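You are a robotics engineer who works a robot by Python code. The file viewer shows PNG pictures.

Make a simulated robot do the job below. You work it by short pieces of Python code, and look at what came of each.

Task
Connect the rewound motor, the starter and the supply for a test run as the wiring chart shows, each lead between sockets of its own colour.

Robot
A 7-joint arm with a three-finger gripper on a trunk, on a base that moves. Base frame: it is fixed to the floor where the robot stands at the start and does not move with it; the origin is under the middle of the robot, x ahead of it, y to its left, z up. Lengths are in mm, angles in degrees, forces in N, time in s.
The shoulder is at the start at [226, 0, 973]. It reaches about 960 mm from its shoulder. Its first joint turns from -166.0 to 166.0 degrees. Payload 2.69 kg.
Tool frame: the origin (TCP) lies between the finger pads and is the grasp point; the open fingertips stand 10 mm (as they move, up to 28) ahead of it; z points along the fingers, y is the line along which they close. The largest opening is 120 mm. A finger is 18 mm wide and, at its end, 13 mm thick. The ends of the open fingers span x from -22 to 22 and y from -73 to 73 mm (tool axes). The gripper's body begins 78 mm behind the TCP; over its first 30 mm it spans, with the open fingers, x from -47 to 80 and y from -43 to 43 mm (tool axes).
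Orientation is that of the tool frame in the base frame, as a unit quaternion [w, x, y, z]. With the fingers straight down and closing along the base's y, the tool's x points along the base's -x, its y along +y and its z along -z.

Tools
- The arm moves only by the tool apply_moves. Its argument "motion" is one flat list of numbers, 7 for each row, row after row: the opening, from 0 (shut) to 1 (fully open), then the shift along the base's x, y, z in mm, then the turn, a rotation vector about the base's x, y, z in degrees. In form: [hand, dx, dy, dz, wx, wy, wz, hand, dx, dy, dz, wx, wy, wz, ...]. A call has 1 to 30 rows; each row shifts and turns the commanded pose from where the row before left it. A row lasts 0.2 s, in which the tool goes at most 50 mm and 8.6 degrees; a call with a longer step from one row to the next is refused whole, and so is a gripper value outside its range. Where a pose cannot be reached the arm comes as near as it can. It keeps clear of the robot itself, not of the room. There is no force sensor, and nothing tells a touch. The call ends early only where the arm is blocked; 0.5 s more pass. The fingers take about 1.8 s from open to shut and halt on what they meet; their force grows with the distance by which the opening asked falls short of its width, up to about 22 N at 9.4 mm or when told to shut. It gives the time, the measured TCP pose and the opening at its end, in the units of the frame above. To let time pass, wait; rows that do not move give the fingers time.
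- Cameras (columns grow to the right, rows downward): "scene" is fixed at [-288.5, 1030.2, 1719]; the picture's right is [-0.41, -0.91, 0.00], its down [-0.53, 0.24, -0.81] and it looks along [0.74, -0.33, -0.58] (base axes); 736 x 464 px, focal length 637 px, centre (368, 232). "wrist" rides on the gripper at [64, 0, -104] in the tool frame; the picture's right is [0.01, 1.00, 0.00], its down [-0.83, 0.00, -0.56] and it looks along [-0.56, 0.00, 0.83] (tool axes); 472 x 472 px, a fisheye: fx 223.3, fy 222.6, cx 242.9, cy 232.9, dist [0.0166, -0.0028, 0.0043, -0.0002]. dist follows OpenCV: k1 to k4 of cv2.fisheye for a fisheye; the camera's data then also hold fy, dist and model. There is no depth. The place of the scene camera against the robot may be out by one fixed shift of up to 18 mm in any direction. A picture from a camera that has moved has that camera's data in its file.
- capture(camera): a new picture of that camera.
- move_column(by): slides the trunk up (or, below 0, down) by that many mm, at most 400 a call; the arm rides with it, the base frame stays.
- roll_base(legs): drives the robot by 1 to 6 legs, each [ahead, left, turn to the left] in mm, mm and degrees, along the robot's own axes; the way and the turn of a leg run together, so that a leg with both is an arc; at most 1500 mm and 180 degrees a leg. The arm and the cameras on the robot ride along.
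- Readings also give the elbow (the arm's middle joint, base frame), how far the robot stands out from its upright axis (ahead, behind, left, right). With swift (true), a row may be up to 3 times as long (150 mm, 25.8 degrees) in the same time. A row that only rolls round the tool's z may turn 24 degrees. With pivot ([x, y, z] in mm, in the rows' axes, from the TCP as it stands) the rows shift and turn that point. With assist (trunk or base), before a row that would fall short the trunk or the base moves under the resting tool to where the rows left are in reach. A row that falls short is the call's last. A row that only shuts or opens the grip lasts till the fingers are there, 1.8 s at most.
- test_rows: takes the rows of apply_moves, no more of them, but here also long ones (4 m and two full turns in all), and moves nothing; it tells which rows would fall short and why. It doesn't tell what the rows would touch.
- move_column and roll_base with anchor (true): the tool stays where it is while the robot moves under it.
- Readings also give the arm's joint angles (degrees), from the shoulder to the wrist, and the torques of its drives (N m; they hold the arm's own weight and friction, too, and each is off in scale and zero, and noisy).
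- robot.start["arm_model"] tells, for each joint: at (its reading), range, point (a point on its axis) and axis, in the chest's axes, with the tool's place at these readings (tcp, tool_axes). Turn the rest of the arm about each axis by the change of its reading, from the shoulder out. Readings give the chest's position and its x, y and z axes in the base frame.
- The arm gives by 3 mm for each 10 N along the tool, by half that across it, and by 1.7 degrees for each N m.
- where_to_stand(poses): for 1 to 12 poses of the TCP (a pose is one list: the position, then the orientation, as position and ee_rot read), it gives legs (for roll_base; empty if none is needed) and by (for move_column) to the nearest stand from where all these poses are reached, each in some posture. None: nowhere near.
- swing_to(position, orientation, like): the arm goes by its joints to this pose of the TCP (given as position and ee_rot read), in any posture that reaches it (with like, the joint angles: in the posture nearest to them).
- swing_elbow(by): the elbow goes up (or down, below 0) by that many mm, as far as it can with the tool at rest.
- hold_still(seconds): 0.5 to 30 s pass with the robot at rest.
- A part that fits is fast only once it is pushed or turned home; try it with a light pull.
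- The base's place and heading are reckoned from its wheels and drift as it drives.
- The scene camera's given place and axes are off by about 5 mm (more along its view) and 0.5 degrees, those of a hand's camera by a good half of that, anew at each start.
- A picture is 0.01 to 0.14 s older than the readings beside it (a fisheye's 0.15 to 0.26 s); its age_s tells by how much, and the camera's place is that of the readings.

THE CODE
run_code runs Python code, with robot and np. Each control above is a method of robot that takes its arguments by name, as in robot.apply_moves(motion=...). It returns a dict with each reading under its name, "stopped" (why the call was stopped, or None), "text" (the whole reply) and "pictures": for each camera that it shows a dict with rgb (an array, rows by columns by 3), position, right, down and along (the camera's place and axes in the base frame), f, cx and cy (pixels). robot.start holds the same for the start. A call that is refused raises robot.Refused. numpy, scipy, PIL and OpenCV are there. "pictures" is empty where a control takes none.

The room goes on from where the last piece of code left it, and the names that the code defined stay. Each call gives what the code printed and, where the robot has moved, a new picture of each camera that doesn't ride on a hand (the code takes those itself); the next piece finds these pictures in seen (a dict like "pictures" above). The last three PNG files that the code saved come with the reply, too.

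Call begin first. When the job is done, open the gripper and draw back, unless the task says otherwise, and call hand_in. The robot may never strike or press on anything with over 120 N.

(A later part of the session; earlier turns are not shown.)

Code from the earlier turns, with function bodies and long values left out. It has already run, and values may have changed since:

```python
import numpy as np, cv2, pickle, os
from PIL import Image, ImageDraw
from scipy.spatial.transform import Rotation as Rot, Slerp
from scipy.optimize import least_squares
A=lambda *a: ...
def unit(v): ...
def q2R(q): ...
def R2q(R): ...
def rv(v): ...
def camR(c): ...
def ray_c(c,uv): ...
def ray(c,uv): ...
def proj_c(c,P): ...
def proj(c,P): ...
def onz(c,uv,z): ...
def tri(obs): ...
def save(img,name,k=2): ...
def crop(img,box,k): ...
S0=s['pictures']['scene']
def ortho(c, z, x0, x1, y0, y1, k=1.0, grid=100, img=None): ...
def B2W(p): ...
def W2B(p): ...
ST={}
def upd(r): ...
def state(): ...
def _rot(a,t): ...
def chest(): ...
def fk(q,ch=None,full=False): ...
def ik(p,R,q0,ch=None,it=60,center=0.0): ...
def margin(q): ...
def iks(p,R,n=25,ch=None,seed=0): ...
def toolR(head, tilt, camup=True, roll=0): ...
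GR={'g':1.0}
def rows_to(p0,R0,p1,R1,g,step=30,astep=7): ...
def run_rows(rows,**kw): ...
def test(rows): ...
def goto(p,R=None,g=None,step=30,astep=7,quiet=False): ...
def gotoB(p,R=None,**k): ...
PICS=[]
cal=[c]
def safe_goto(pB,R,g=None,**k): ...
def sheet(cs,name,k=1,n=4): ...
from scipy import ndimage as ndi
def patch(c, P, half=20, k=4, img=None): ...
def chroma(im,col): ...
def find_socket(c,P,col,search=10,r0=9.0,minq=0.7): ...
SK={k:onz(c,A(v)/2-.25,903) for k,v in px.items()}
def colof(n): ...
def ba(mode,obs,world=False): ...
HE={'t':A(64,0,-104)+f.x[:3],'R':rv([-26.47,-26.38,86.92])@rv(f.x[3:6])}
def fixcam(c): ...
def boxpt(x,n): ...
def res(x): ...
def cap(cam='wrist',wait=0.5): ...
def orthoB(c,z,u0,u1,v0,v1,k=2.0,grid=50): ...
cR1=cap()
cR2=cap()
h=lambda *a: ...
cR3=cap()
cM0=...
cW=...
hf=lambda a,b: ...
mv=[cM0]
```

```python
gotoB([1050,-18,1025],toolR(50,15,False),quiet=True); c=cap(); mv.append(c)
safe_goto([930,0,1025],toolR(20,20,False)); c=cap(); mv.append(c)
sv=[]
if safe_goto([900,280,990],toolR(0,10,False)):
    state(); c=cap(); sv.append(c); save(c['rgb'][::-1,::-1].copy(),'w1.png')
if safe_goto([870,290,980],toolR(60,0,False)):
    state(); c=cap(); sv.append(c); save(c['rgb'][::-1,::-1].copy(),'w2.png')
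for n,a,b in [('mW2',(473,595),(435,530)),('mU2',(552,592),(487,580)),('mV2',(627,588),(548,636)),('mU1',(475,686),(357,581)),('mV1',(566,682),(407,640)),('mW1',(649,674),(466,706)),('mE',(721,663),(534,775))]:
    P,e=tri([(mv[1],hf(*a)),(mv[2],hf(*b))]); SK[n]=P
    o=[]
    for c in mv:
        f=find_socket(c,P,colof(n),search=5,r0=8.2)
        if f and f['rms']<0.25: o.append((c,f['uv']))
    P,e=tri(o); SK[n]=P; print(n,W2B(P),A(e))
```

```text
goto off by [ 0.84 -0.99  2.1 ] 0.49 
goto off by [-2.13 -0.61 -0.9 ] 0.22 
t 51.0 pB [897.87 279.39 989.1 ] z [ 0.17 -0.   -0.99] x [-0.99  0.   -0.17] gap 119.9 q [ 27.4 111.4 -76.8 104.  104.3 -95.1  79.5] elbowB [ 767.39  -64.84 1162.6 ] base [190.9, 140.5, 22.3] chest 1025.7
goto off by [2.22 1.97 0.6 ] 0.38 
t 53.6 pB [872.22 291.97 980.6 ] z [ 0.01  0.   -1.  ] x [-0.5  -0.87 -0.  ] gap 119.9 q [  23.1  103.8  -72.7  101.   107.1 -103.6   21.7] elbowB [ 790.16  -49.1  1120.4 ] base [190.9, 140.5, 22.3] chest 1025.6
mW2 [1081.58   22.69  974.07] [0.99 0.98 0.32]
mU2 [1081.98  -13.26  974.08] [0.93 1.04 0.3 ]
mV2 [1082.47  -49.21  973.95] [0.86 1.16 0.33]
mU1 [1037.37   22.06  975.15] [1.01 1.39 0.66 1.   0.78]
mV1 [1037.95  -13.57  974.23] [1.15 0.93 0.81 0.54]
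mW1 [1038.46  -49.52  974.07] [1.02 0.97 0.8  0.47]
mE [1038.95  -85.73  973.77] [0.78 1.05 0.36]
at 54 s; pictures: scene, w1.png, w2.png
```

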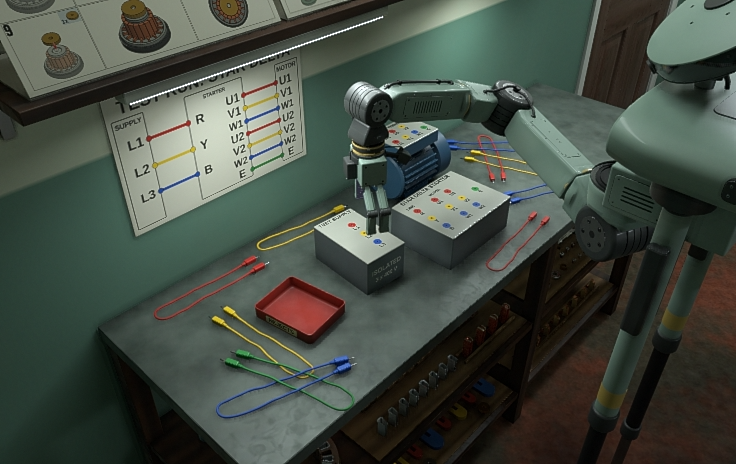

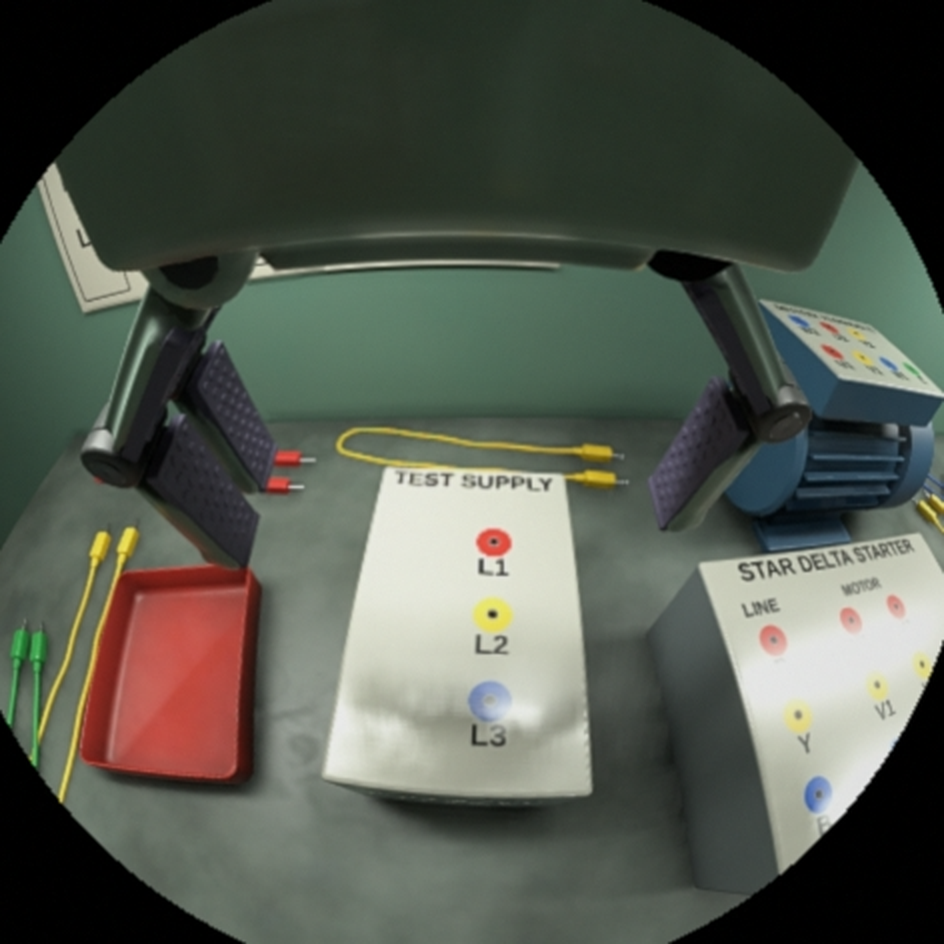

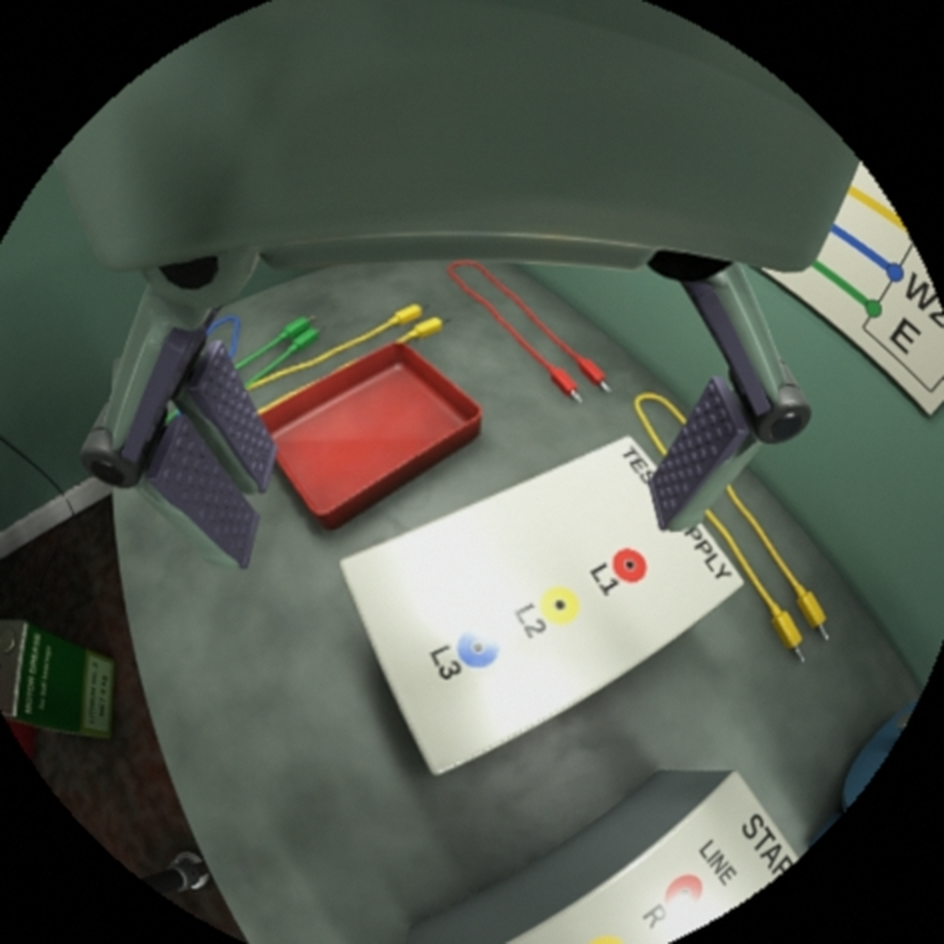

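```python
for n,a,b in [('pL1',(494,541),(629,565)),('pL2',(492,614),(560,605)),('pL3',(489,701),(478,649))]:
    P,e=tri([(sv[0],hf(*a)),(sv[1],hf(*b))]); o=[]
    for c in sv+[cal[0]]:
        f=find_socket(c,P,colof(n),search=5,r0=8.2)
        if f and f['rms']<0.3: o.append((c,f['uv']))
    P,e=tri(o); SK[n]=P; print(n,W2B(P),A(e))
print('supply',W2B(onz(sv[0],[hf(385,468),hf(564,474),hf(591,795),hf(323,778)],SK['pL1'][2])))
print('starter',W2B(onz(cal[1],[h(291,194),h(712,190),h(672,461),h(338,467)],888.4)))
print('motor',W2B(onz(mv[1],[hf(430,543),hf(703,538),hf(776,721),hf(420,762)],974)))
print('tray',W2B(onz(sv[0],[hf(118,570),hf(258,567),hf(240,780),hf(82,762)],828)))
print('bench front',W2B(onz(cal[0],[h(500,221),h(200,263),h(905,285),h(820,560)],800)),'back',W2B(onz(sv[0],[hf(500,418),hf(80,430)],800)))
gotoB([800,290,990],toolR(60,0,False),g=0.1,quiet=True)
upd(robot.hold_still(seconds=2)); c=cap(); cF=c; state(); crop(c['rgb'],(160,140,330,350),6).save('w1.png')
```

```text
pL1 [950.   261.25 891.59] [0.66 0.71]
pL2 [908.76 263.72 891.44] [0.78 0.81]
Traceback (most recent call last):
  File "code17", line 7, in <module>
    P,e=tri(o); SK[n]=P; print(n,W2B(P),A(e))
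        ~~~^^^
numpy.linalg.LinAlgError: Singular matrix
at 54 s; pictures: none, as the robot has not moved
```

```python
SK['pL3'],e=tri([(sv[0],hf(489,701)),(sv[1],hf(478,649))]); print(W2B(SK['pL3']),e)
print('supply',W2B(onz(sv[0],[hf(385,468),hf(564,474),hf(591,795),hf(323,778)],SK['pL1'][2])))
print('starter',W2B(onz(cal[1],[h(291,194),h(712,190),h(672,461),h(338,467)],888.4)))
print('motor',W2B(onz(mv[1],[hf(430,543),hf(703,538),hf(776,721),hf(420,762)],974)))
print('tray',W2B(onz(sv[0],[hf(118,570),hf(258,567),hf(240,780),hf(82,762)],828)))
print('bench front',W2B(onz(cal[0],[h(500,221),h(200,263),h(905,285),h(820,560)],800)),'back',W2B(onz(sv[0],[hf(500,418),hf(80,430)],800)))
gotoB([840,290,950],toolR(60,0,False),g=0.1,quiet=True)
upd(robot.hold_still(seconds=2)); c=cap(); cF=c; state(); crop(c['rgb'],(160,140,330,350),6).save('w1.png')
sc=cap('scene',0); u=proj(sc,ST['p']); crop(sc['rgb'],(int(u[0])-60,int(u[1])-130,int(u[0])+60,int(u[1])+40),6).save('w2.png')
```

```text
[867.96 266.12 887.57] [0.5645255196137334, 0.560902120996823]
supply [[1003.06  322.91  891.59]
 [ 998.03  216.28  891.59]
 [ 823.36  227.15  891.59]
 [ 830.14  332.18  891.59]]
starter [[763.34 -83.7  888.4 ]
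 [757.35 143.71 888.4 ]
 [935.18 149.59 888.4 ]
 [940.37 -80.   888.4 ]]
motor [[1110.79   42.63  974.  ]
 [1111.59 -103.48  974.  ]
 [1005.91 -104.31  974.  ]
 [1005.47   41.56  974.  ]]
tray [[955.37 545.32 828.  ]
 [969.35 418.82 828.  ]
 [825.98 398.19 828.  ]
 [807.36 515.06 828.  ]]
bench front [[ 652.61  274.52  800.  ]
 [ 664.8   -25.2   800.  ]
 [ 647.11  767.08  800.  ]
 [1103.63  827.93  800.  ]] back [[1165.88  237.76  800.  ]
 [1170.02  778.34  800.  ]]
t 57.5 pB [840.33 287.21 950.5 ] z [-0.01 -0.   -1.  ] x [-0.5  -0.87  0.01] gap 12.3 q [  24.9  101.9  -74.1  108.7  106.9 -101.1   26.9] elbowB [ 788.62  -60.25 1108.3 ] base [190.9, 140.5, 22.3] chest 1025.9
at 58 s; pictures: scene, w1.png, w2.png
```

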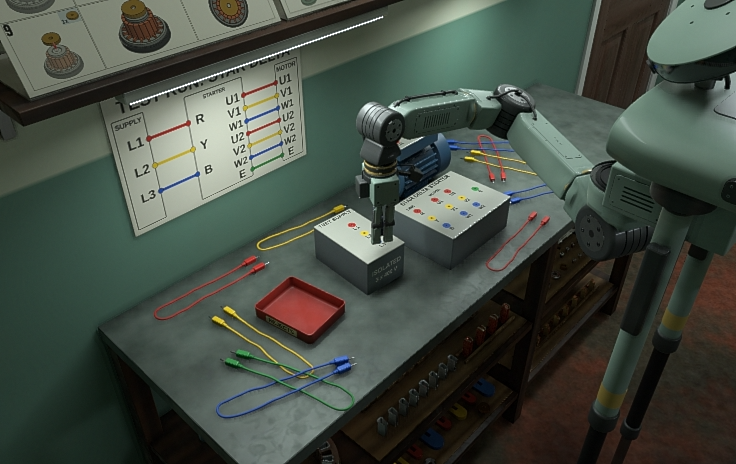

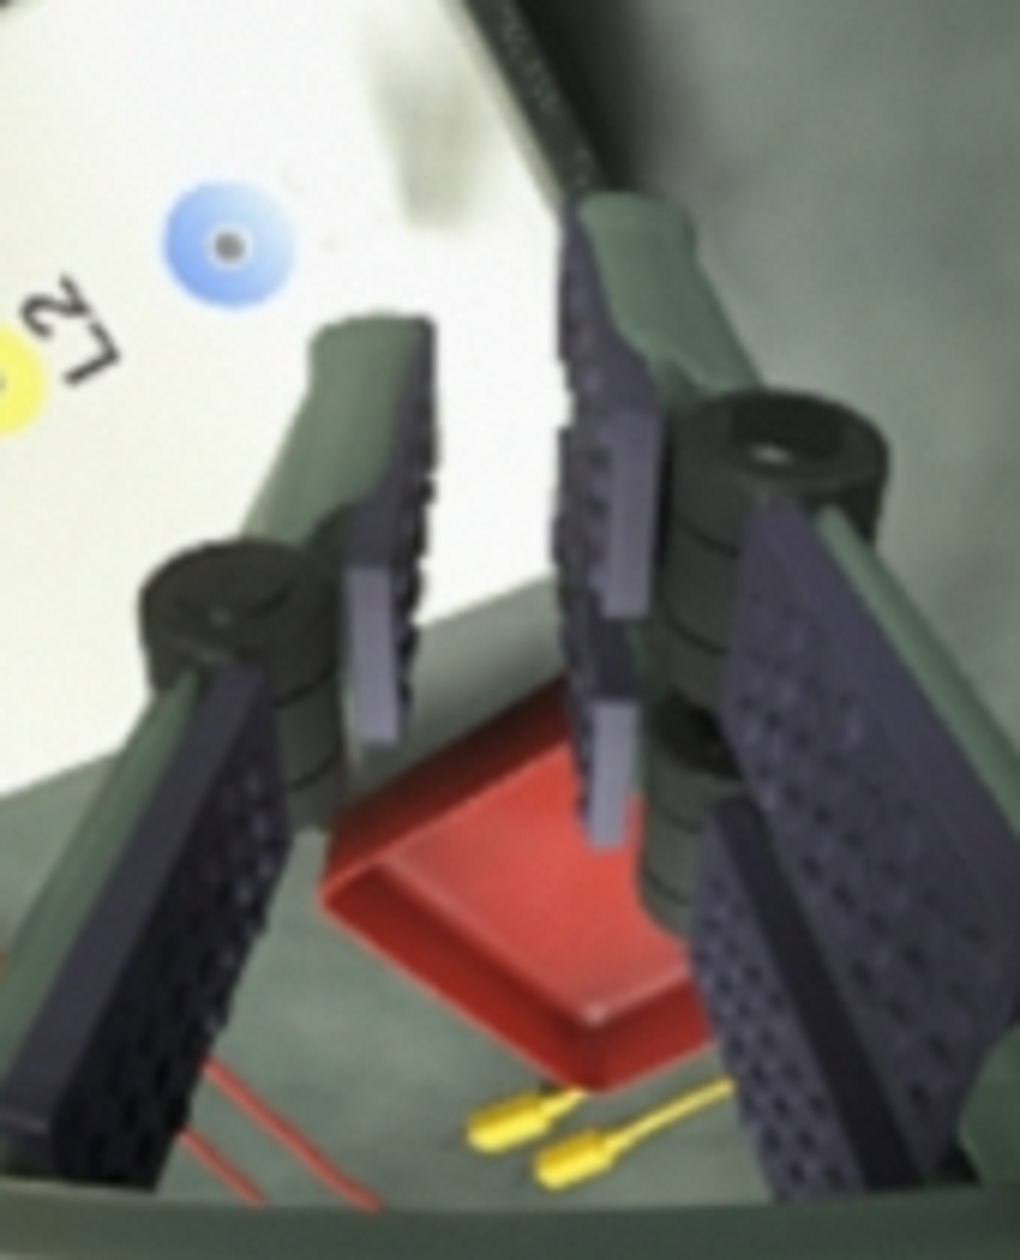

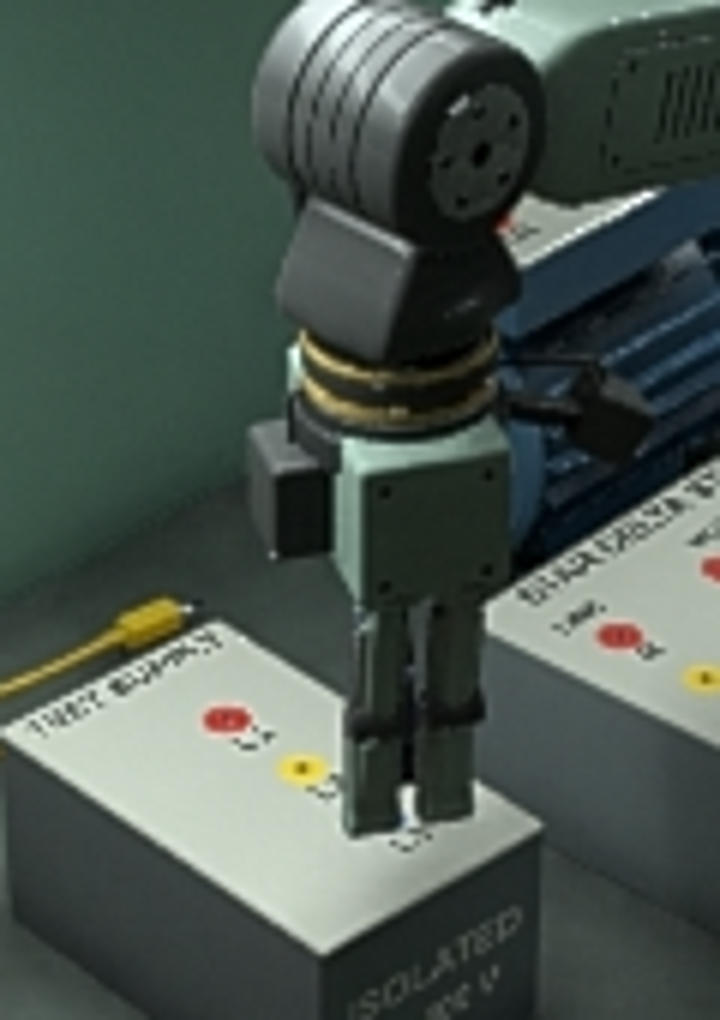

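```python
def toolcam(c):
    d=dict(c); d['position']=HE['t'].copy(); d['right'],d['down'],d['along']=HE['R'].T.copy(); return d
TC=toolcam(cF)
def onplane(c,uv,ax,val):
    d=ray(c,uv); return c['position']+d*(val-c['position'][ax])/d[ax]
cc=lambda a,b: A(160+(a+.5)/6-.5,140+(b+.5)/6-.5)
for n,uv,x in [('single tip',(432,320),9),('single base',(388,568),9),('single base',(402,742),-9),('up tip',(564,203),22),('up base',(612,415),22),('up base',(606,615),4),('lo base',(596,703),-4),('lo base',(590,845),-22),('up tip outer',(690,205),22),('knuckle',(885,450),22)]:
    print(n,onplane(TC,cc(*uv),0,x))
# open fingers from an earlier picture (y=+-60 planes)
for n,uv,y in [('s tip+',(283,414),-60),('s tip-',(295,462),-60),('s base+',(201,512),-60),('s base-',(229,565),-60),('u tip+',(700,376),60),('u tip-',(686,428),60),('l tip+',(680,453),60),('l tip-',(667,494),60),('l base-',(727,600),60)]:
    print(n,onplane(TC,h(*uv),1,y))
```

```text
single tip [ 9.   -6.82 26.57]
single base [  9.    -8.22 -19.33]
single base [ -9.    -7.9  -18.79]
up tip [22.    6.62 26.61]
up base [ 22.     7.94 -19.24]
up base [  4.     8.44 -18.43]
lo base [ -4.     7.97 -19.58]
lo base [-22.     8.42 -18.24]
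up tip outer [22.   19.38 26.76]
knuckle [ 22.    26.55 -23.76]
s tip+ [  9.41 -60.     8.62]
s tip- [ -7.71 -60.     8.62]
s base+ [ 11.86 -60.   -39.96]
s base- [ -5.08 -60.   -39.02]
u tip+ [23.02 60.    6.65]
u tip- [ 5.61 60.    7.63]
l tip+ [-3.08 60.    7.29]
l tip- [-19.76  60.     8.25]
l base- [-16.05  60.   -40.3 ]
at 58 s; pictures: none, as the robot has not moved
```

```python
SKB={n:W2B(P) for n,P in SK.items()}
obs_scene=[]
S0w=dict(S0)
lib7=r'''
FR={'R':rv([0,0,-22.3]),'t':np.zeros(3)}   # reading -> bench frame
RB=np.eye(3)
def upd(r):
    ST['r']=r; ST['p']=FR['R']@A(r['position'])+FR['t']; ST['R']=FR['R']@q2R(r['ee_rot']); ST['q']=A(r['joint angles']); ST['gap']=r['finger_gap']; ST['tau']=A(r['joint torques'])
    ST['elbow']=FR['R']@A(r['elbow'])+FR['t']
    b=r['robot x, y, heading']; ST['base']=np.r_[(FR['R']@A(b[0],b[1],0)+FR['t'])[:2],b[2]+np.degrees(np.arctan2(FR['R'][1,0],FR['R'][0,0]))]
    if r.get('stopped'): print('STOPPED:',r['stopped'])
    return r
def chest():
    r=ST['r']; return FR['R']@A(r['chest position'])+FR['t'],FR['R']@A(r['chest axes']).T
def state():
    print('t',ST['r']['time_s'],'p',ST['p'],'z',ST['R'][:,2],'x',ST['R'][:,0],'gap',ST['gap'],'q',ST['q'],'elbow',ST['elbow'],'base',ST['base'],'chest',ST['r']['chest position'][2])
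def _flat(rows):
    out=[]
    for r in rows: out+=[float(r[0])]+[float(x) for x in FR['R'].T@A(r[1:4])]+[float(x) for x in FR['R'].T@A(r[4:7])]
    return out
CMD={}
def sync(): CMD['p']=ST['p'].copy(); CMD['R']=ST['R'].copy()
def run_rows(rows,**kw):
    for i in range(0,len(rows),30):
        ch=rows[i:i+30]; r=upd(robot.apply_moves(motion=_flat(ch),**kw))
        for w in ch: CMD['p']=CMD['p']+A(w[1:4]); CMD['R']=rv(w[4:7])@CMD['R']
        if r.get('stopped'): sync(); break
    return r
def test(rows): return robot.test_rows(motion=_flat(rows))['text']
def hold(t=0.5): return upd(robot.hold_still(seconds=t))
def ang(R1,R0): return np.degrees(Rot.from_matrix(R1@R0.T).as_rotvec())
def goto(p,R=None,g=None,step=30,astep=7,quiet=False):
    if g is not None: GR['g']=g
    p=np.array(p,float); R=CMD['R'] if R is None else R
    r=run_rows(rows_to(CMD['p'],CMD['R'],p,R,GR['g'],step,astep))
    e=np.linalg.norm(ST['p']-p); a=np.linalg.norm(ang(R,ST['R']))
    if (e>4 or a>1.5) and not quiet: print('goto off by',ST['p']-p,round(a,2), r['text'][:200] if e>8 else '')
    return not r.get('stopped')
SCN={}
def cap(cam='wrist',wait=0.5):
    if wait: hold(wait)
    r=robot.capture(camera=cam); c=r['pictures'][cam]
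    if 'position' in r: upd(r)
    c['tp']=ST['p'].copy(); c['tR']=ST['R'].copy(); c['gap']=ST['gap']; c['q']=ST['q'].copy(); c['i']=len(PICS); PICS.append(c)
    if cam=='wrist': return fixcam(c)
    c.update(SCN); return c
def fixcam(c):
    R=c['tR']@HE['R']; c['position']=c['tp']+c['tR']@HE['t']; c['right'],c['down'],c['along']=R.T.copy(); return c
'''
open('lib.py','a').write(lib7); exec(lib7)
for c in PICS:
    c['tp']=FR['R']@c['tp']; c['tR']=FR['R']@c['tR']
    if c.get('model')=='fisheye': fixcam(c)
SK=SKB
S0=dict(S0w)
for k in ['position','right','down','along']: S0[k]=FR['R']@S0w[k]
# register the scene camera on the sockets
o=[]
for n,P in SK.items():
    f=find_socket(dict(S0),P+A(0,0,11),colof(n),search=14,r0=8.6,minq=0.6)
    if f: o.append((P,f['uv'],n))
print([x[2] for x in o])
def rs(x):
    return np.r_[np.concatenate([proj_c(S0,(P-S0['position']-x[:3])@(rv(x[3:])@camR(S0)))-uv for P,uv,n in o]),x[:3]/15*0.3,x[3:]/0.5*0.3]
f=least_squares(rs,np.zeros(6)); print(f.x,np.sqrt(np.mean(f.fun**2)))
Rn=rv(f.x[3:])@camR(S0); SCN.update(position=S0['position']+f.x[:3],right=Rn[:,0],down=Rn[:,1],along=Rn[:,2]); S0.update(SCN)
hold(); sync(); state()
for d in [(0,0,40),(-30,0,0),(0,-40,0),(1,0,0),(1,0,0),(0,0,-1),(0,0,-1)]:
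    goto(CMD['p']+A(d)); a=ST['p']-CMD['p']; hold(); print(d,a,ST['p']-CMD['p'],ang(ST['R'],CMD['R']),ST['r']['chest position'][2])
```

```text
['mV2', 'mV1', 'pL1', 'pL2']
[-21.03  87.67  28.83   0.45  -0.81  -2.4 ] 0.7867289950256635
t 58.0 p [840.33 287.21 950.5 ] z [-0.01 -0.   -1.  ] x [-0.5  -0.87  0.01] gap 12.3 q [  24.9  101.9  -74.1  108.7  106.9 -101.1   26.9] elbow [ 788.62  -60.25 1108.3 ] base [229.94  57.55   0.  ] chest 1025.9
(0, 0, 40) [-1.08  1.31  1.9 ] [-0.55  1.3   1.6 ] [0. 0. 0.] 1026.4
(-30, 0, 0) [0.02 1.49 0.4 ] [-0.09  1.21  0.4 ] [0. 0. 0.] 1024.3
(0, -40, 0) [-1.12  1.53  0.4 ] [-1.31  1.61  0.1 ] [0. 0. 0.] 1024.0
(1, 0, 0) [-0.58  2.41  1.5 ] [-0.81  1.32  1.6 ] [0. 0. 0.] 1024.0
(1, 0, 0) [-1.77  1.41  2.1 ] [-1.81  1.32  2.1 ] [0. 0. 0.] 1024.0
(0, 0, -1) [-1.39  2.34  0.1 ] [-1.35  2.43  0.2 ] [0. 0. 0.] 1024.0
(0, 0, -1) [-2.31  1.41  0.7 ] [-2.31  1.41  0.7 ] [0. 0. 0.] 1024.0
at 66 s; pictures: scene
```

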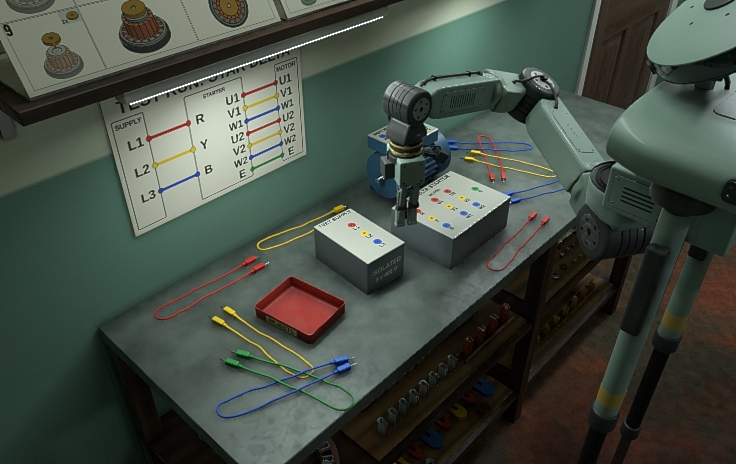

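```python
S0=dict(S0w)
for k in ['position','right','down','along']: S0[k]=FR['R']@S0w[k]
pp=dict(sE=(750,533),sU2=(584,548),sU1=(507,598),sR=(402,666),sY=(489,709),sB=(577,753),sV1=(594,638),sV2=(670,586),sW1=(682,680),sW2=(757,627),mW2=(195,216),mU2=(252,188),mV2=(307,159),mU1=(274,251),mV1=(332,220),mW1=(386,192),mE=(441,163),pL2=(85,799))
o=[(SK[n],A(350,100)+(A(v)+.5)/6-.5,n) for n,v in pp.items()]+[(SK['pL1'],A(130,200)+(A(1108,125)+.5)/5-.5,'')]
o+=[(A(881.2,-247.2,806),A(350,100)+(A(925,492)+.5)/6-.5,''),(A(899.5,-224.9,806),A(350,100)+(A(862,498)+.5)/6-.5,'')]
def rs(x):
    return np.r_[np.concatenate([proj_c(S0,(P-S0['position']-x[:3])@(rv(x[3:])@camR(S0)))-uv for P,uv,n in o]),x[:3]/12*0.3,x[3:]/0.5*0.3]
f=least_squares(rs,np.zeros(6)); print(f.x,np.sqrt(np.mean(f.fun**2)))
Rn=rv(f.x[3:])@camR(S0); SCN.update(position=S0['position']+f.x[:3],right=Rn[:,0],down=Rn[:,1],along=Rn[:,2]); S0.update(SCN)
orthoB(S0,806,600,1200,-550,850,1.2,50).save('top.png')
def mkch(u,v,hd=0,z=1026): 
    R=rv([0,0,hd]); return A(u,v,z)+R@A(126,0,0),R
poses={'pickB':((815,-195,832),toolR(70,18,False)),'sW2 90':((800,-22,925),toolR(90,72)),'sW2 45':((785,-15,925),toolR(45,72)),'sW2 0':((780,0,925),toolR(0,72)),'sW2 45 steep':((790,-10,925),toolR(45,40)),'mW2 70':((1075,0,1010),toolR(70,72)),'mW2 70 st':((1075,0,1010),toolR(70,40)),'mW2 0':((1060,22,1010),toolR(0,72))}
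for b in [(230,58),(200,-250),(130,-150)]:
    print(b)
    for n,(p,R) in poses.items():
        L=[q for q in iks(A(p),R,n=14,ch=mkch(*b)) if q[2]<0]
        print('  ',n,[ (np.round(q).astype(int).tolist()) for q in L[:3]])
```

```text
[ -7.51   0.77 -11.05   0.36  -0.11   0.54] 0.18226924156812668
(230, 58)
   pickB [[100, 95, -89, 111, -69, 80, 120]]
   sW2 90 [[97, 75, -84, 112, -33, 82, -75]]
   sW2 45 [[114, 26, -65, 144, -82, 87, -26]]
   sW2 0 []
   sW2 45 steep [[105, 80, -70, 143, -75, 71, -7]]
   mW2 70 [[59, 75, -60, 77, -53, 73, -57]]
   mW2 70 st [[55, 95, -70, 72, -61, 84, -48]]
   mW2 0 [[68, 89, -80, 127, 30, -64, -109], [67, 85, -78, 127, -150, 66, 66], [56, 58, -59, 127, -157, 79, 39]]
(200, -250)
   pickB [[68, 100, -89, 131, -79, 66, 172]]
   sW2 90 [[58, 47, -70, 129, -80, 66, -31]]
   sW2 45 []
   sW2 0 [[49, -38, -103, 145, 113, 65, 4]]
   sW2 45 steep [[44, 92, -75, 142, -109, 74, 57]]
   mW2 70 [[27, 65, -48, 86, -90, 61, -30], [34, 75, -64, 86, -75, 49, -32], [33, 121, -119, 86, -143, -31, 77]]
   mW2 70 st [[23, 92, -66, 71, -81, 76, -22]]
   mW2 0 [[19, 91, -82, 105, 21, -89, -98], [19, 106, -94, 105, -148, 82, 96], [105, -62, -125, 105, 129, 57, -13]]
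(130, -150)
   pickB [[72, 97, -90, 114, -75, 71, 151]]
   sW2 90 [[62, 54, -67, 113, -64, 73, -47]]
   sW2 45 [[25, 11, -21, 147, -132, 90, -14], [117, -32, -106, 147, 33, -112, 140], [75, 36, -77, 147, -127, 67, 5]]
   sW2 0 []
   sW2 45 steep [[60, 87, -74, 135, -101, 69, 32]]
   mW2 70 [[28, 72, -47, 64, -75, 67, -49], [31, 116, -127, 64, -148, -49, 83]]
   mW2 70 st [[22, 95, -65, 48, -76, 82, -42]]
   mW2 0 [[30, 88, -80, 101, 22, -75, -106], [31, 101, -91, 101, -151, 69, 87]]
at 66 s; pictures: top.png
```

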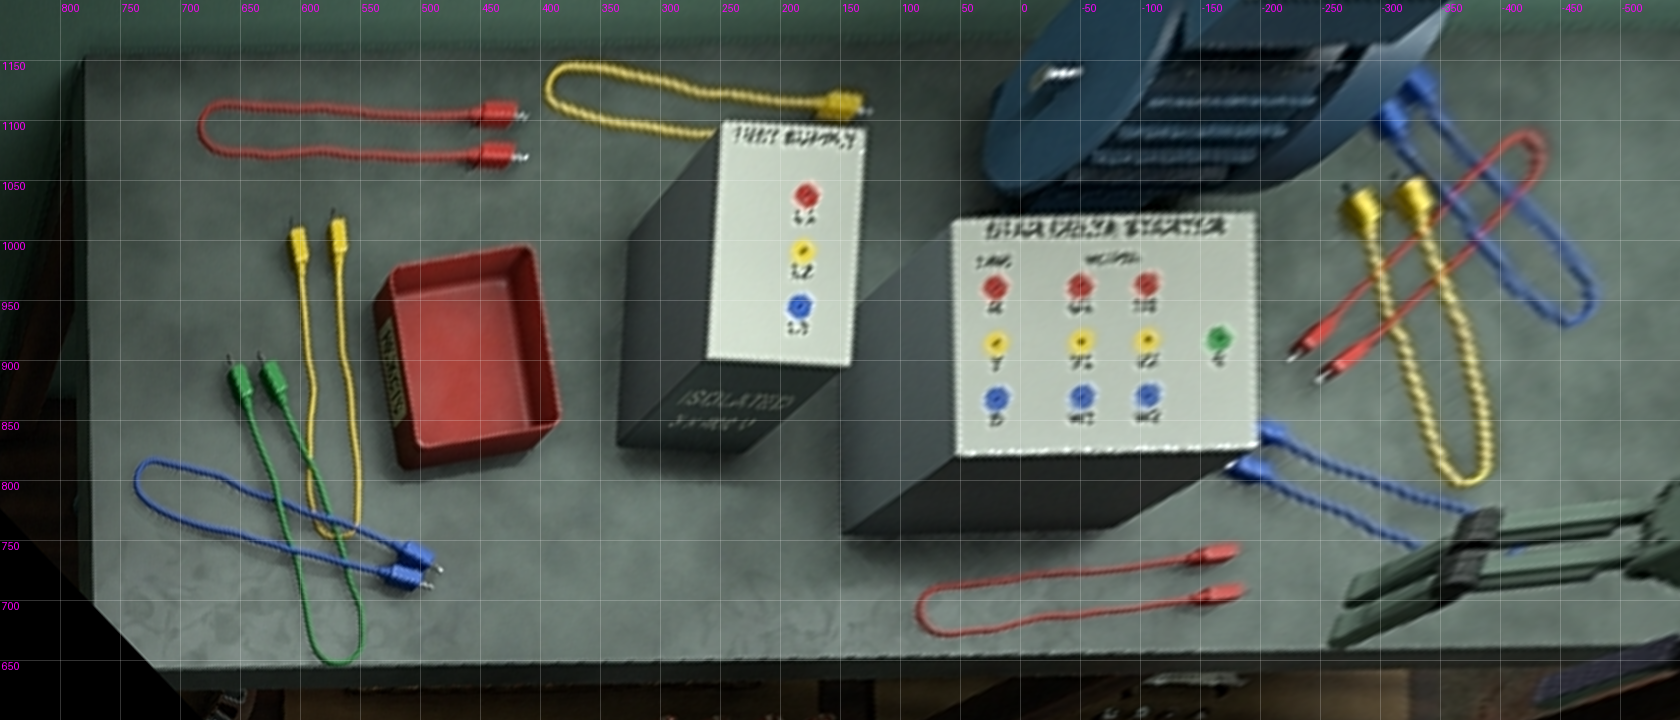

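```python
lib8=r'''
PL=dict(L=26.,W=12.,H=12.,r=1.8,pin=14.)
def _sph(n=40):
    i=np.arange(n)+.5; ph=np.arccos(1-2*i/n); th=np.pi*(1+5**.5)*i
    return np.r_[np.stack([np.cos(th)*np.sin(ph),np.sin(th)*np.sin(ph),np.cos(ph)],1),np.eye(3),-np.eye(3)]
_SP=_sph(120)
def plug_pts(d=None):
    d=d or PL; hs=A(d['L'],d['W'],d['H'])/2-d['r']
    sg=np.where(_SP>=0,1,-1)
    return np.concatenate([sg*hs+_SP*d['r']]+[A([[a,b,c_] for a in(-1,1) for b in(-1,1) for c_ in(-1,1)])*(hs+d['r']*e) for e in np.eye(3)])
def outline(c,P,R,d=None,n=70):
    uv=proj(c,P+plug_pts(d)@R.T)
    hl=uv[cv2.convexHull(uv.astype(np.float32),returnPoints=False)[:,0]]
    hl=np.r_[hl,hl[:1]]; sl=np.r_[0,np.cumsum(np.linalg.norm(np.diff(hl,axis=0),axis=1))]
    t=np.linspace(0,sl[-1],n,endpoint=False); f=lambda t:np.stack([np.interp(t%sl[-1],sl,hl[:,0]),np.interp(t%sl[-1],sl,hl[:,1])],1)
    p=f(t); tg=unit(f(t+.3)-f(t-.3)); nm=np.stack([tg[:,1],-tg[:,0]],1)
    nm*=np.sign(((p-p.mean(0))*nm).sum(1))[:,None]
    return p,nm
def colsig(c,col):
    im=c['rgb'].astype(float); return chroma(im,col)
def edge_meas(c,col,P,R,rng=3.0,d=None):
    p,nm=outline(c,P,R,d); sg=colsig(c,col)
    ts=np.arange(-rng-2,rng+2.01,.25)
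    q=p[:,None]+nm[:,None]*ts[None,:,None]
    pr=ndi.map_coordinates(sg,[q[...,1],q[...,0]],order=1,mode='nearest')
    # leave out the side where the sleeve leaves the body
    a=proj(c,P+R@A(-PL['L']/2,0,0)); b=proj(c,P+R@A(-PL['L']/2-14,0,0)); sc=np.linalg.norm(proj(c,P+camR(c)[:,0])-proj(c,P))
    ab=b-a; tt=np.clip(((p-a)@ab)/(ab@ab),0,1); far=np.linalg.norm(p-a-tt[:,None]*ab,axis=1)>5.0*sc
    out=[]
    for i in np.where(far)[0]:
        g=-np.gradient(pr[i]); j=8+np.argmax(g[8:-8]); hi=pr[i,j-8:j-5].mean(); lo=pr[i,j+6:j+9].mean()
        if hi-lo<14 or lo>0.6*hi: continue
        w=np.clip(g[j-7:j+8]-0.3*g[j],0,None); te=(w*ts[j-7:j+8]).sum()/w.sum()
        out.append((p[i]+nm[i]*te,nm[i]))
    return A([o[0] for o in out]),A([o[1] for o in out])
def edge_res(c,P,R,E,N,d=None):
    uv=proj(c,P+plug_pts(d)@R.T); hl=uv[cv2.convexHull(uv.astype(np.float32),returnPoints=False)[:,0]]
    a=hl; b=np.roll(hl,-1,0); e=b-a; ln=np.linalg.norm(e,axis=1); k=ln>1e-3; a=a[k]; n=np.stack([e[k,1],-e[k,0]],1)/ln[k,None]
    n*=np.sign(((a-hl.mean(0))*n).sum(1))[:,None]
    return ((E[:,None]-a[None])*n[None]).sum(-1).max(1)
def Rhead(hd,pitch=0,roll=0): return rv([0,0,hd])@rv([0,pitch,0])@rv([roll,0,0])
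def fit_plug(cs,col,uv0,hd,z=806,freez=False,its=(6,4,2.5,2)):
    x=A(uv0[0],uv0[1],z,hd)
    for rng in its:
        M=[edge_meas(c,col,x[:3],Rhead(x[3]),rng) for c in cs]
        def res(y): return np.r_[np.concatenate([edge_res(c,y[:3],Rhead(y[3]),*m) for c,m in zip(cs,M) if len(m[0])]),(y[2]-z)*(0.05 if freez else 100)]
        f=least_squares(res,x,loss='soft_l1',f_scale=0.4,diff_step=1e-5); x=f.x
    return x,float(np.sqrt(np.mean(f.fun**2))),[len(m[0]) for m in M]
def show_plug(c,P,R,k=8,half=45,extra=()):
    u=proj(c,P); x0,y0=int(u[0])-half,int(u[1])-half
    im=crop(c['rgb'],(x0,y0,x0+2*half,y0+2*half),k); d=ImageDraw.Draw(im)
    T=lambda q:(((q[0]-x0+.5)*k),((q[1]-y0+.5)*k))
    for q in outline(c,P,R)[0]:
        a=T(q); d.ellipse([a[0]-1,a[1]-1,a[0]+1,a[1]+1],fill=(255,255,255))
    for Q in [P+R@A(PL['L']/2+PL['pin'],0,0)]+list(extra):
        a=T(proj(c,Q)); d.line([a[0]-5,a[1],a[0]+5,a[1]],fill=(255,0,255)); d.line([a[0],a[1]-5,a[0],a[1]+5],fill=(255,0,255))
    return im
def hcat(ims,name):
    im=Image.new('RGB',(sum(i.width for i in ims),max(i.height for i in ims))); x=0
    for i in ims: im.paste(i,(x,0)); x+=i.width
    im.save(name)
'''
open('lib.py','a').write(lib8); exec(lib8)
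sets=[('b',(808,-190),70),('b',(840,-203),70),('r',(917,-244),138),('r',(897,-268),135)]
X=[]
cs=[cR1,cR2,cR3,cal[2]]
for col,uv,hd in sets:
    x,e,n=fit_plug(cs,col,uv,hd,freez=True); X.append(x); print(x,e,n)
for it in range(3):
    M=[[edge_meas(c,s_[0],x[:3],Rhead(x[3]),2) for c in cs] for s_,x in zip(sets,X)]
    def res(y):
        d=dict(L=y[0],W=y[1],H=y[2],r=y[3]); out=[]
        for i in range(4):
            x=y[5+3*i:8+3*i]
            for j,c in enumerate(cs):
                if len(M[i][j][0]): out.append(edge_res(c,A(x[0],x[1],y[4])-y[17+3*j:20+3*j],Rhead(x[2]),*M[i][j],d))
        return np.r_[np.concatenate(out),y[17:]/0.5*0.5]
    f=least_squares(res,np.r_[PL['L'],PL['W'],PL['H'],PL['r'],806,np.concatenate([x[[0,1,3]] for x in X]),np.zeros(12)+1e-3],loss='soft_l1',f_scale=0.3)
    print(f.x,np.sqrt(np.mean(f.fun**2)))
    X=[A(f.x[5+3*i],f.x[6+3*i],f.x[4],f.x[7+3*i]) for i in range(4)]
hcat([show_plug(cR3,x[:3],Rhead(x[3]),6,40) for x in X],'w1.png')
```

```text
[ 807.84 -190.75  805.84   70.12] 0.7146888595848714 [61, 61, 61, 62]
[ 839.6  -203.11  805.37   69.69] 0.8214869948849074 [60, 61, 61, 62]
[ 920.32 -246.78  804.98  133.86] 0.8278160342000207 [61, 60, 60, 63]
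[ 900.03 -271.49  806.63  129.24] 0.8323360834681434 [60, 61, 60, 63]
[  26.77   11.8     8.83    2.67  807.73  807.93 -190.65   69.73  839.44 -202.63   69.45  918.41 -245.38  134.13  898.81 -269.89  129.56   -0.21   -0.5
    0.33    0.21   -0.01   -0.94    0.33    0.96    0.28   -0.32   -0.02   -0.16] 0.3931621674275203
[  26.4    11.8     8.22    2.37  807.9   807.97 -190.5    69.79  839.47 -202.47   69.3   918.41 -245.33  134.32  898.59 -269.65  129.58   -0.22   -0.55
    0.93    0.2     0.03   -0.8     0.35    0.99    0.19   -0.32   -0.06   -0.2 ] 0.37702238609958616
[  26.42   11.78    8.45    2.4   807.8   807.98 -190.5    69.79  839.49 -202.49   69.3   918.48 -245.4   134.28  898.54 -269.62  129.52   -0.21   -0.58
    0.95    0.21    0.04   -0.91    0.32    0.92    0.22   -0.32   -0.05   -0.22] 0.3974353951270948
at 66 s; pictures: w1.png
```

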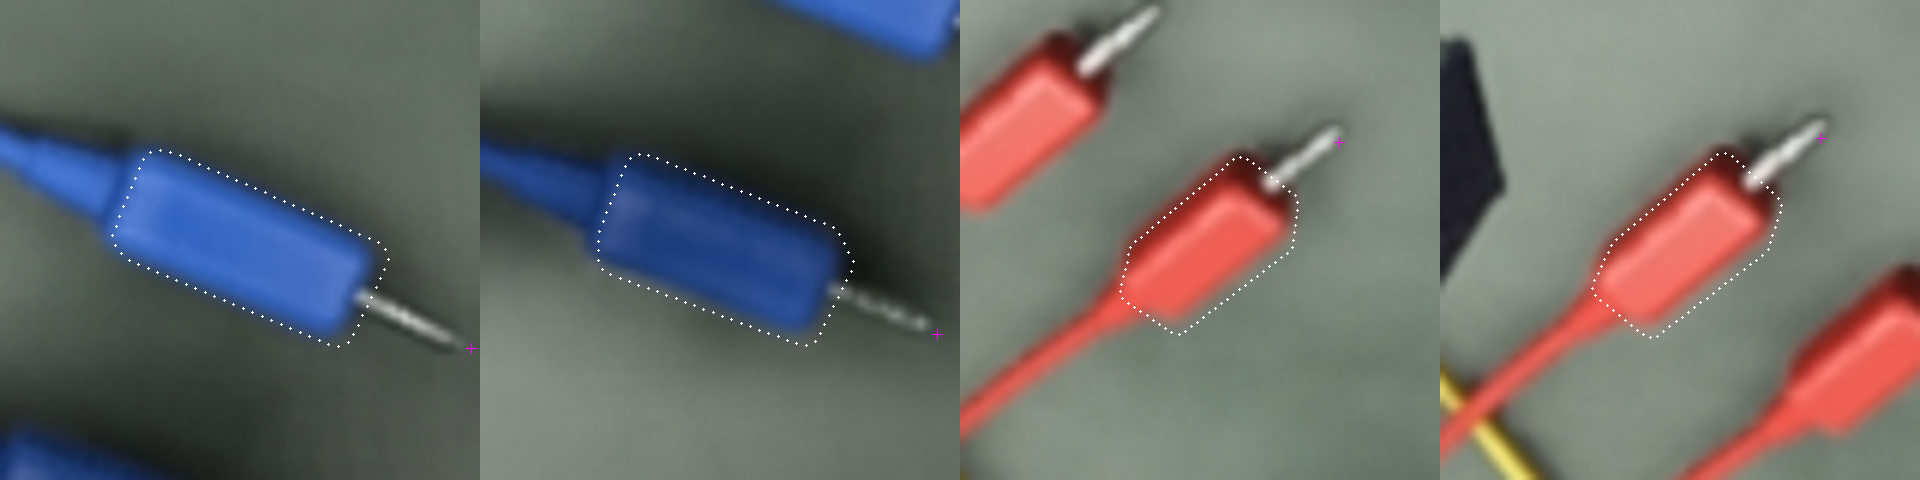

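```python
lib9=r'''
def edge_meas(c,col,P,R,rng=3.0,d=None,keep=None):
    p,nm=outline(c,P,R,d); im=c['rgb'].astype(float)
    ts=np.arange(-rng-3,rng+3.01,.25)
    q=p[:,None]+nm[:,None]*ts[None,:,None]
    pr=np.stack([ndi.map_coordinates(im[...,k],[q[...,1],q[...,0]],order=1,mode='nearest') for k in range(3)],-1)
    ch=chroma(pr,col)
    a=proj(c,P+R@A(-PL['L']/2,0,0)); b=proj(c,P+R@A(-PL['L']/2-14,0,0)); sc=np.linalg.norm(proj(c,P+camR(c)[:,0])-proj(c,P))
    ab=b-a; tt=np.clip(((p-a)@ab)/(ab@ab),0,1); far=np.linalg.norm(p-a-tt[:,None]*ab,axis=1)>5.0*sc
    a=proj(c,P+R@A(PL['L']/2,0,0)); b=proj(c,P+R@A(PL['L']/2+14,0,0))
    ab=b-a; tt=np.clip(((p-a)@ab)/(ab@ab),0,1); far&=np.linalg.norm(p-a-tt[:,None]*ab,axis=1)>2.6*sc
    if keep is not None: far&=keep(p)
    out=[]
    for i in np.where(far)[0]:
        bg=np.median(ch[i,-10:]); top=ch[i].max()
        if top-bg<22 or bg>0.45*top: continue
        on=np.where(ch[i]>bg+max(12,0.2*(top-bg)))[0]; j0=on.max()
        if j0<10 or j0>len(ts)-9: continue
        g=np.linalg.norm(np.gradient(pr[i],axis=0),axis=1); g=ndi.uniform_filter1d(g,3)
        j=j0-4+np.argmax(g[j0-4:j0+5]); lo=max(j-4,0); hi=min(j+5,len(ts))
        w=np.clip(g[lo:hi]-0.5*g[j],0,None)+1e-9; te=(w*ts[lo:hi]).sum()/w.sum()
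        out.append((p[i]+nm[i]*te,nm[i]))
    return A([o[0] for o in out]),A([o[1] for o in out])
'''
open('lib.py','a').write(lib9); exec(lib9)
for it in range(3):
    M=[[edge_meas(c,s_[0],x[:3],Rhead(x[3]),2.5) for c in cs] for s_,x in zip(sets,X)]
    f=least_squares(res,np.r_[PL['L'],PL['W'],PL['H'],PL['r'],806,np.concatenate([x[[0,1,3]] for x in X]),np.zeros(12)+1e-3],loss='soft_l1',f_scale=0.3)
    print(f.x,np.sqrt(np.mean(f.fun**2)))
    X=[A(f.x[5+3*i],f.x[6+3*i],f.x[4],f.x[7+3*i]) for i in range(4)]
hcat([show_plug(cR3,x[:3]-f.x[23:26],Rhead(x[3]),6,40) for x in X],'w1.png')
```

```text
[  27.08   11.42   12.03    2.42  805.74  807.74 -190.83   69.66  839.48 -202.8    69.35  918.49 -245.14  134.19  898.6  -269.6   129.18   -0.15   -0.43
    0.21    0.11    0.01   -0.63    0.17    0.91    0.14   -0.12   -0.05   -0.03] 0.3482087681864435
[  27.12   11.4    12.41    2.58  805.68  807.77 -190.79   69.58  839.52 -202.76   69.54  918.49 -245.16  134.16  898.54 -269.54  129.15   -0.16   -0.45
    0.14    0.13   -0.     -0.76    0.16    0.9     0.18   -0.12   -0.03    0.  ] 0.3005382159829249
[  27.21   11.41   12.51    2.64  805.65  807.76 -190.83   69.54  839.52 -202.78   69.53  918.53 -245.17  134.2   898.55 -269.57  129.18   -0.15   -0.43
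    0.14    0.12   -0.     -0.79    0.15    0.89    0.18   -0.12   -0.03    0.  ] 0.30271721235551946
at 66 s; pictures: w1.png
```

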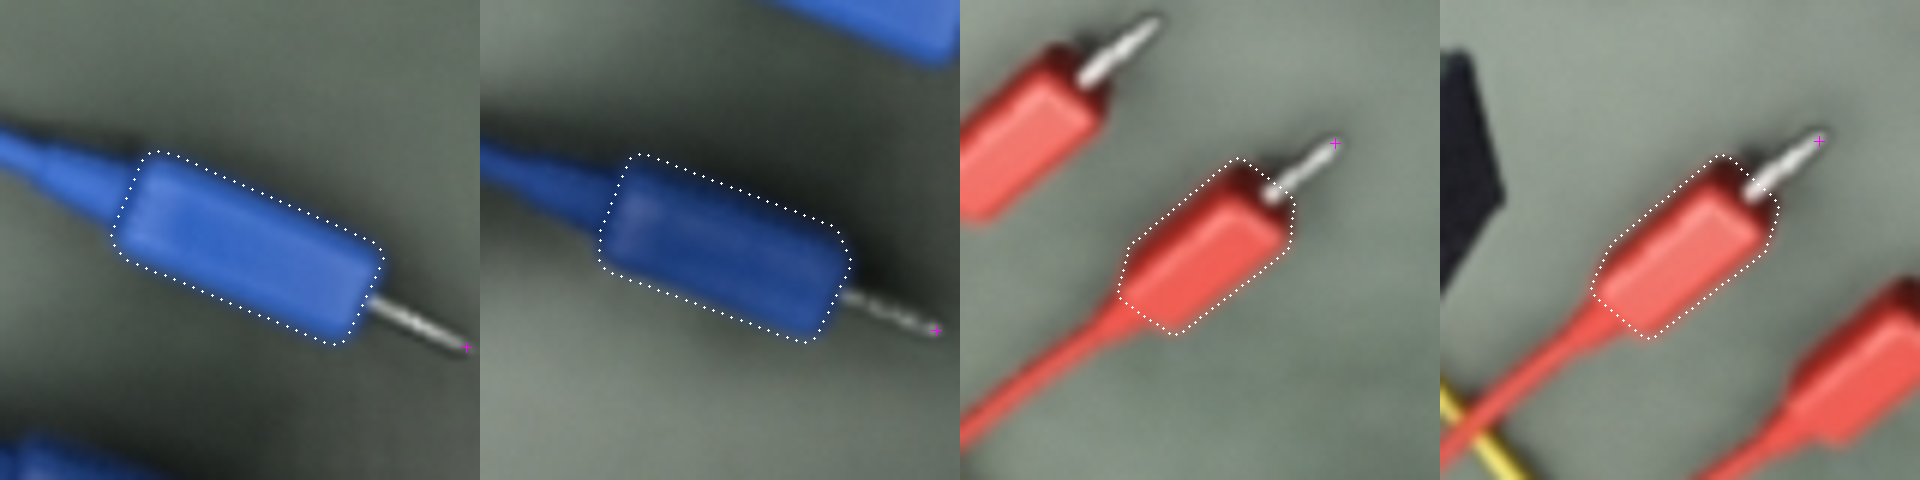

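```python
PL.update(L=27.1,W=11.4,H=11.8,r=2.3,pin=13.9)
lib10=r'''
OBS={'bench':((648,-900,740),(1170,780,800)),'starter':((757,-85,800),(941,150,889)),'supply':((822,215,800),(1004,333,892)),
 'mbox':((1004,-105,930),(1112,43,975)),'motor':((988,-150,800),(1128,62,942)),'shaft':((1050,60,862),(1066,92,882)),'tray':((805,396,800),(972,547,832)),
 'wall':((1167,-2000,0),(1400,2000,3000)),'shelf':((905,-900,1345),(1200,900,1900)),'lamp':((930,-20,1310),(985,720,1350)),'under':((665,-900,0),(1170,780,740))}
_G=[]
for x in(-35,0,33):
    for y in(-31,0,31):
        for z in(-90,-120,-150): _G.append((x,y,z,13))
_G+=[(70,0,-115,24),(55,0,-140,20),(0,0,-175,46),(0,0,-200,50),(0,0,-235,58)]
_G=A(_G)
def fing(gap):
    tip=28-18*(max(gap-12,0)/108)**2.2; out=[]; y=gap/2+7
    for x,s in((0,-1),(13,1),(-13,1)):
        out+=[(x,s*y,tip-9,8),(x,s*y,tip-28,9),(x,s*(y+5),tip-52,11),(x,s*(y+5+32)/2,(tip-52-78)/2,11)]
    return A(out)
def sdf(P,r,skip=()):
    best=(1e9,'')
    for n,(lo,hi) in OBS.items():
        if n in skip: continue
        d=np.maximum(A(lo)-P,P-A(hi)); s=np.linalg.norm(np.clip(d,0,None),axis=1)+np.clip(d.max(1),None,0)-r
        if s.min()<best[0]: best=(float(s.min()),n)
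    return best
def clear_tool(p,R,gap=None,fingers=True):
    G=np.r_[_G,fing(ST['gap'] if gap is None else gap)] if fingers else _G
    return sdf(p+G[:,:3]@R.T,G[:,3])
def clear_arm(q,ch=None):
    pts=fk(q,ch,True)[2]; t=np.linspace(0,1,7)[:,None]
    P=np.r_[pts[1]+(pts[3]-pts[1])*t,pts[3]+(pts[5]-pts[3])*t]
    return sdf(P,np.r_[np.full(7,65),np.linspace(60,48,7)])
def interp(p0,R0,p1,R1,k=0,step=25,astep=6,piv=None):
    z0,z1=R0[:,2],R1[:,2]; ax=np.cross(z0,z1); a=np.degrees(np.arctan2(np.linalg.norm(ax),z0@z1))
    sw=ax/(np.linalg.norm(ax)+1e-12)*a
    M=(rv(sw)@R0).T@R1; tw=np.degrees(np.arctan2(M[1,0],M[0,0]))+360*k
    piv=np.zeros(3) if piv is None else A(piv); c0=p0+R0@piv; c1=p1+R1@piv
    n=int(max(1,np.ceil(np.linalg.norm(c1-c0)/step),np.ceil(np.hypot(a,tw)/astep)))
    out=[]
    for t in np.arange(1,n+1)/n:
        R=rv(sw*t)@R0@rv([0,0,tw*t]); out.append((c0+(c1-c0)*t-R@piv,R))
    return out
def simpath(path,q0=None,ch=None):
    q=ST['q'] if q0 is None else q0; worst=0; mm=999; ca=(1e9,''); ct=(1e9,'')
    for p,R in path:
        q,e=ik(p,R,q,ch,it=14,center=0.15); worst=max(worst,e); mm=min(mm,margin(q)); ca=min(ca,clear_arm(q,ch)); ct=min(ct,clear_tool(p,R))
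    return dict(err=round(worst,1),margin=round(mm),arm=(round(ca[0]),ca[1]),tool=(round(ct[0]),ct[1]),q=q)
def path_rows(path,g):
    p,R=CMD['p'],CMD['R']; rows=[]
    for p1,R1 in path:
        rows.append([g,*(p1-p),*ang(R1,R)]); p,R=p1,R1
    return rows
def plan(wps,step=25,astep=6,piv=None,q0=None,ch=None,start=None):
    p,R=start or (CMD['p'],CMD['R']); q=ST['q'] if q0 is None else q0; full=[]; info=[]
    for w in wps:
        p1=A(w[0]); R1=R if w[1] is None else w[1]; best=None
        for k in ([w[2]] if len(w)>2 else (0,1,-1)):
            path=interp(p,R,p1,R1,k,step,astep,piv); s=simpath(path,q,ch); s['k']=k
            sc=s['err']+(abs(s['q'][6])>163)*20
            if best is None or sc<best[0]-3: best=(sc,path,s)
            if sc<4: break
        full+=best[1]; info.append(best[2]); q=best[2]['q']; p,R=p1,R1
    return full,info
def move(wps,g=None,step=25,astep=6,piv=None,minc=8,dry=False,force=False,verbose=False):
    if g is not None and not dry: GR['g']=g
    path,info=plan(wps,step,astep,piv)
    bad=any(s['tool'][0]<minc or s['arm'][0]<10 for s in info)
    sub=path[::-1][::int(np.ceil(len(path)/30))][::-1]
    t=test(path_rows(sub,GR['g']))
    if 'every row' not in t: bad=True
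    if bad or dry or verbose:
        for s in info: print('  plan',s)
        print('  test:',t)
    if dry: return not bad
    if bad and not force: raise RuntimeError('move not made')
    for i in range(0,len(path),15):
        r=run_rows(path_rows(path[i:i+15],GR['g']))
        if r.get('stopped'): raise RuntimeError('stopped '+str(r['stopped']))
        e=np.linalg.norm(ST['p']-CMD['p'])
        if e>8: print(r['text']); raise RuntimeError('off by %.1f'%e)
        ca=clear_arm(ST['q'])
        if ca[0]<12: raise RuntimeError('arm near %s'%(ca,))
    return True
def grip(g,n=1):
    GR['g']=g; return run_rows([[g,0,0,0,0,0,0]]*n)
def flip(c,name,k=2): save(c['rgb'][::-1,::-1].copy(),name,k)
'''
open('lib.py','a').write(lib10); exec(lib10)
import time; t0=time.time()
move([((780,0,1020),toolR(-20,0,False)),((712,-175,930),toolR(-87,18,False))],g=0.25,verbose=True)
state(); c=cap(); save(c['rgb'],'w1.png'); print(time.time()-t0)
```

```text
plan {'err': np.float64(0.0), 'margin': 12, 'arm': (97, 'lamp'), 'tool': (72, 'supply'), 'q': array([  78.44,  108.93,  -59.55,  123.67,  123.3 , -102.66,   73.98]), 'k': 0}
  plan {'err': np.float64(0.0), 'margin': 9, 'arm': (115, 'shelf'), 'tool': (47, 'starter'), 'q': array([106.8 , 108.6 , -71.29, 137.65, 100.48, -97.27, 119.53]), 'k': 0}
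  test: every row is in reach
t 71.7 p [ 711.15 -174.29  930.7 ] z [ 0.02 -0.31 -0.95] x [-0.06  0.95 -0.31] gap 30.5 q [106.9 108.8 -71.5 138.  100.5 -96.9 119.5] elbow [ 386.94 -276.72 1153.8 ] base [229.94  57.55   0.  ] chest 1025.5
4.920055389404297
at 72 s; pictures: scene, w1.png
```

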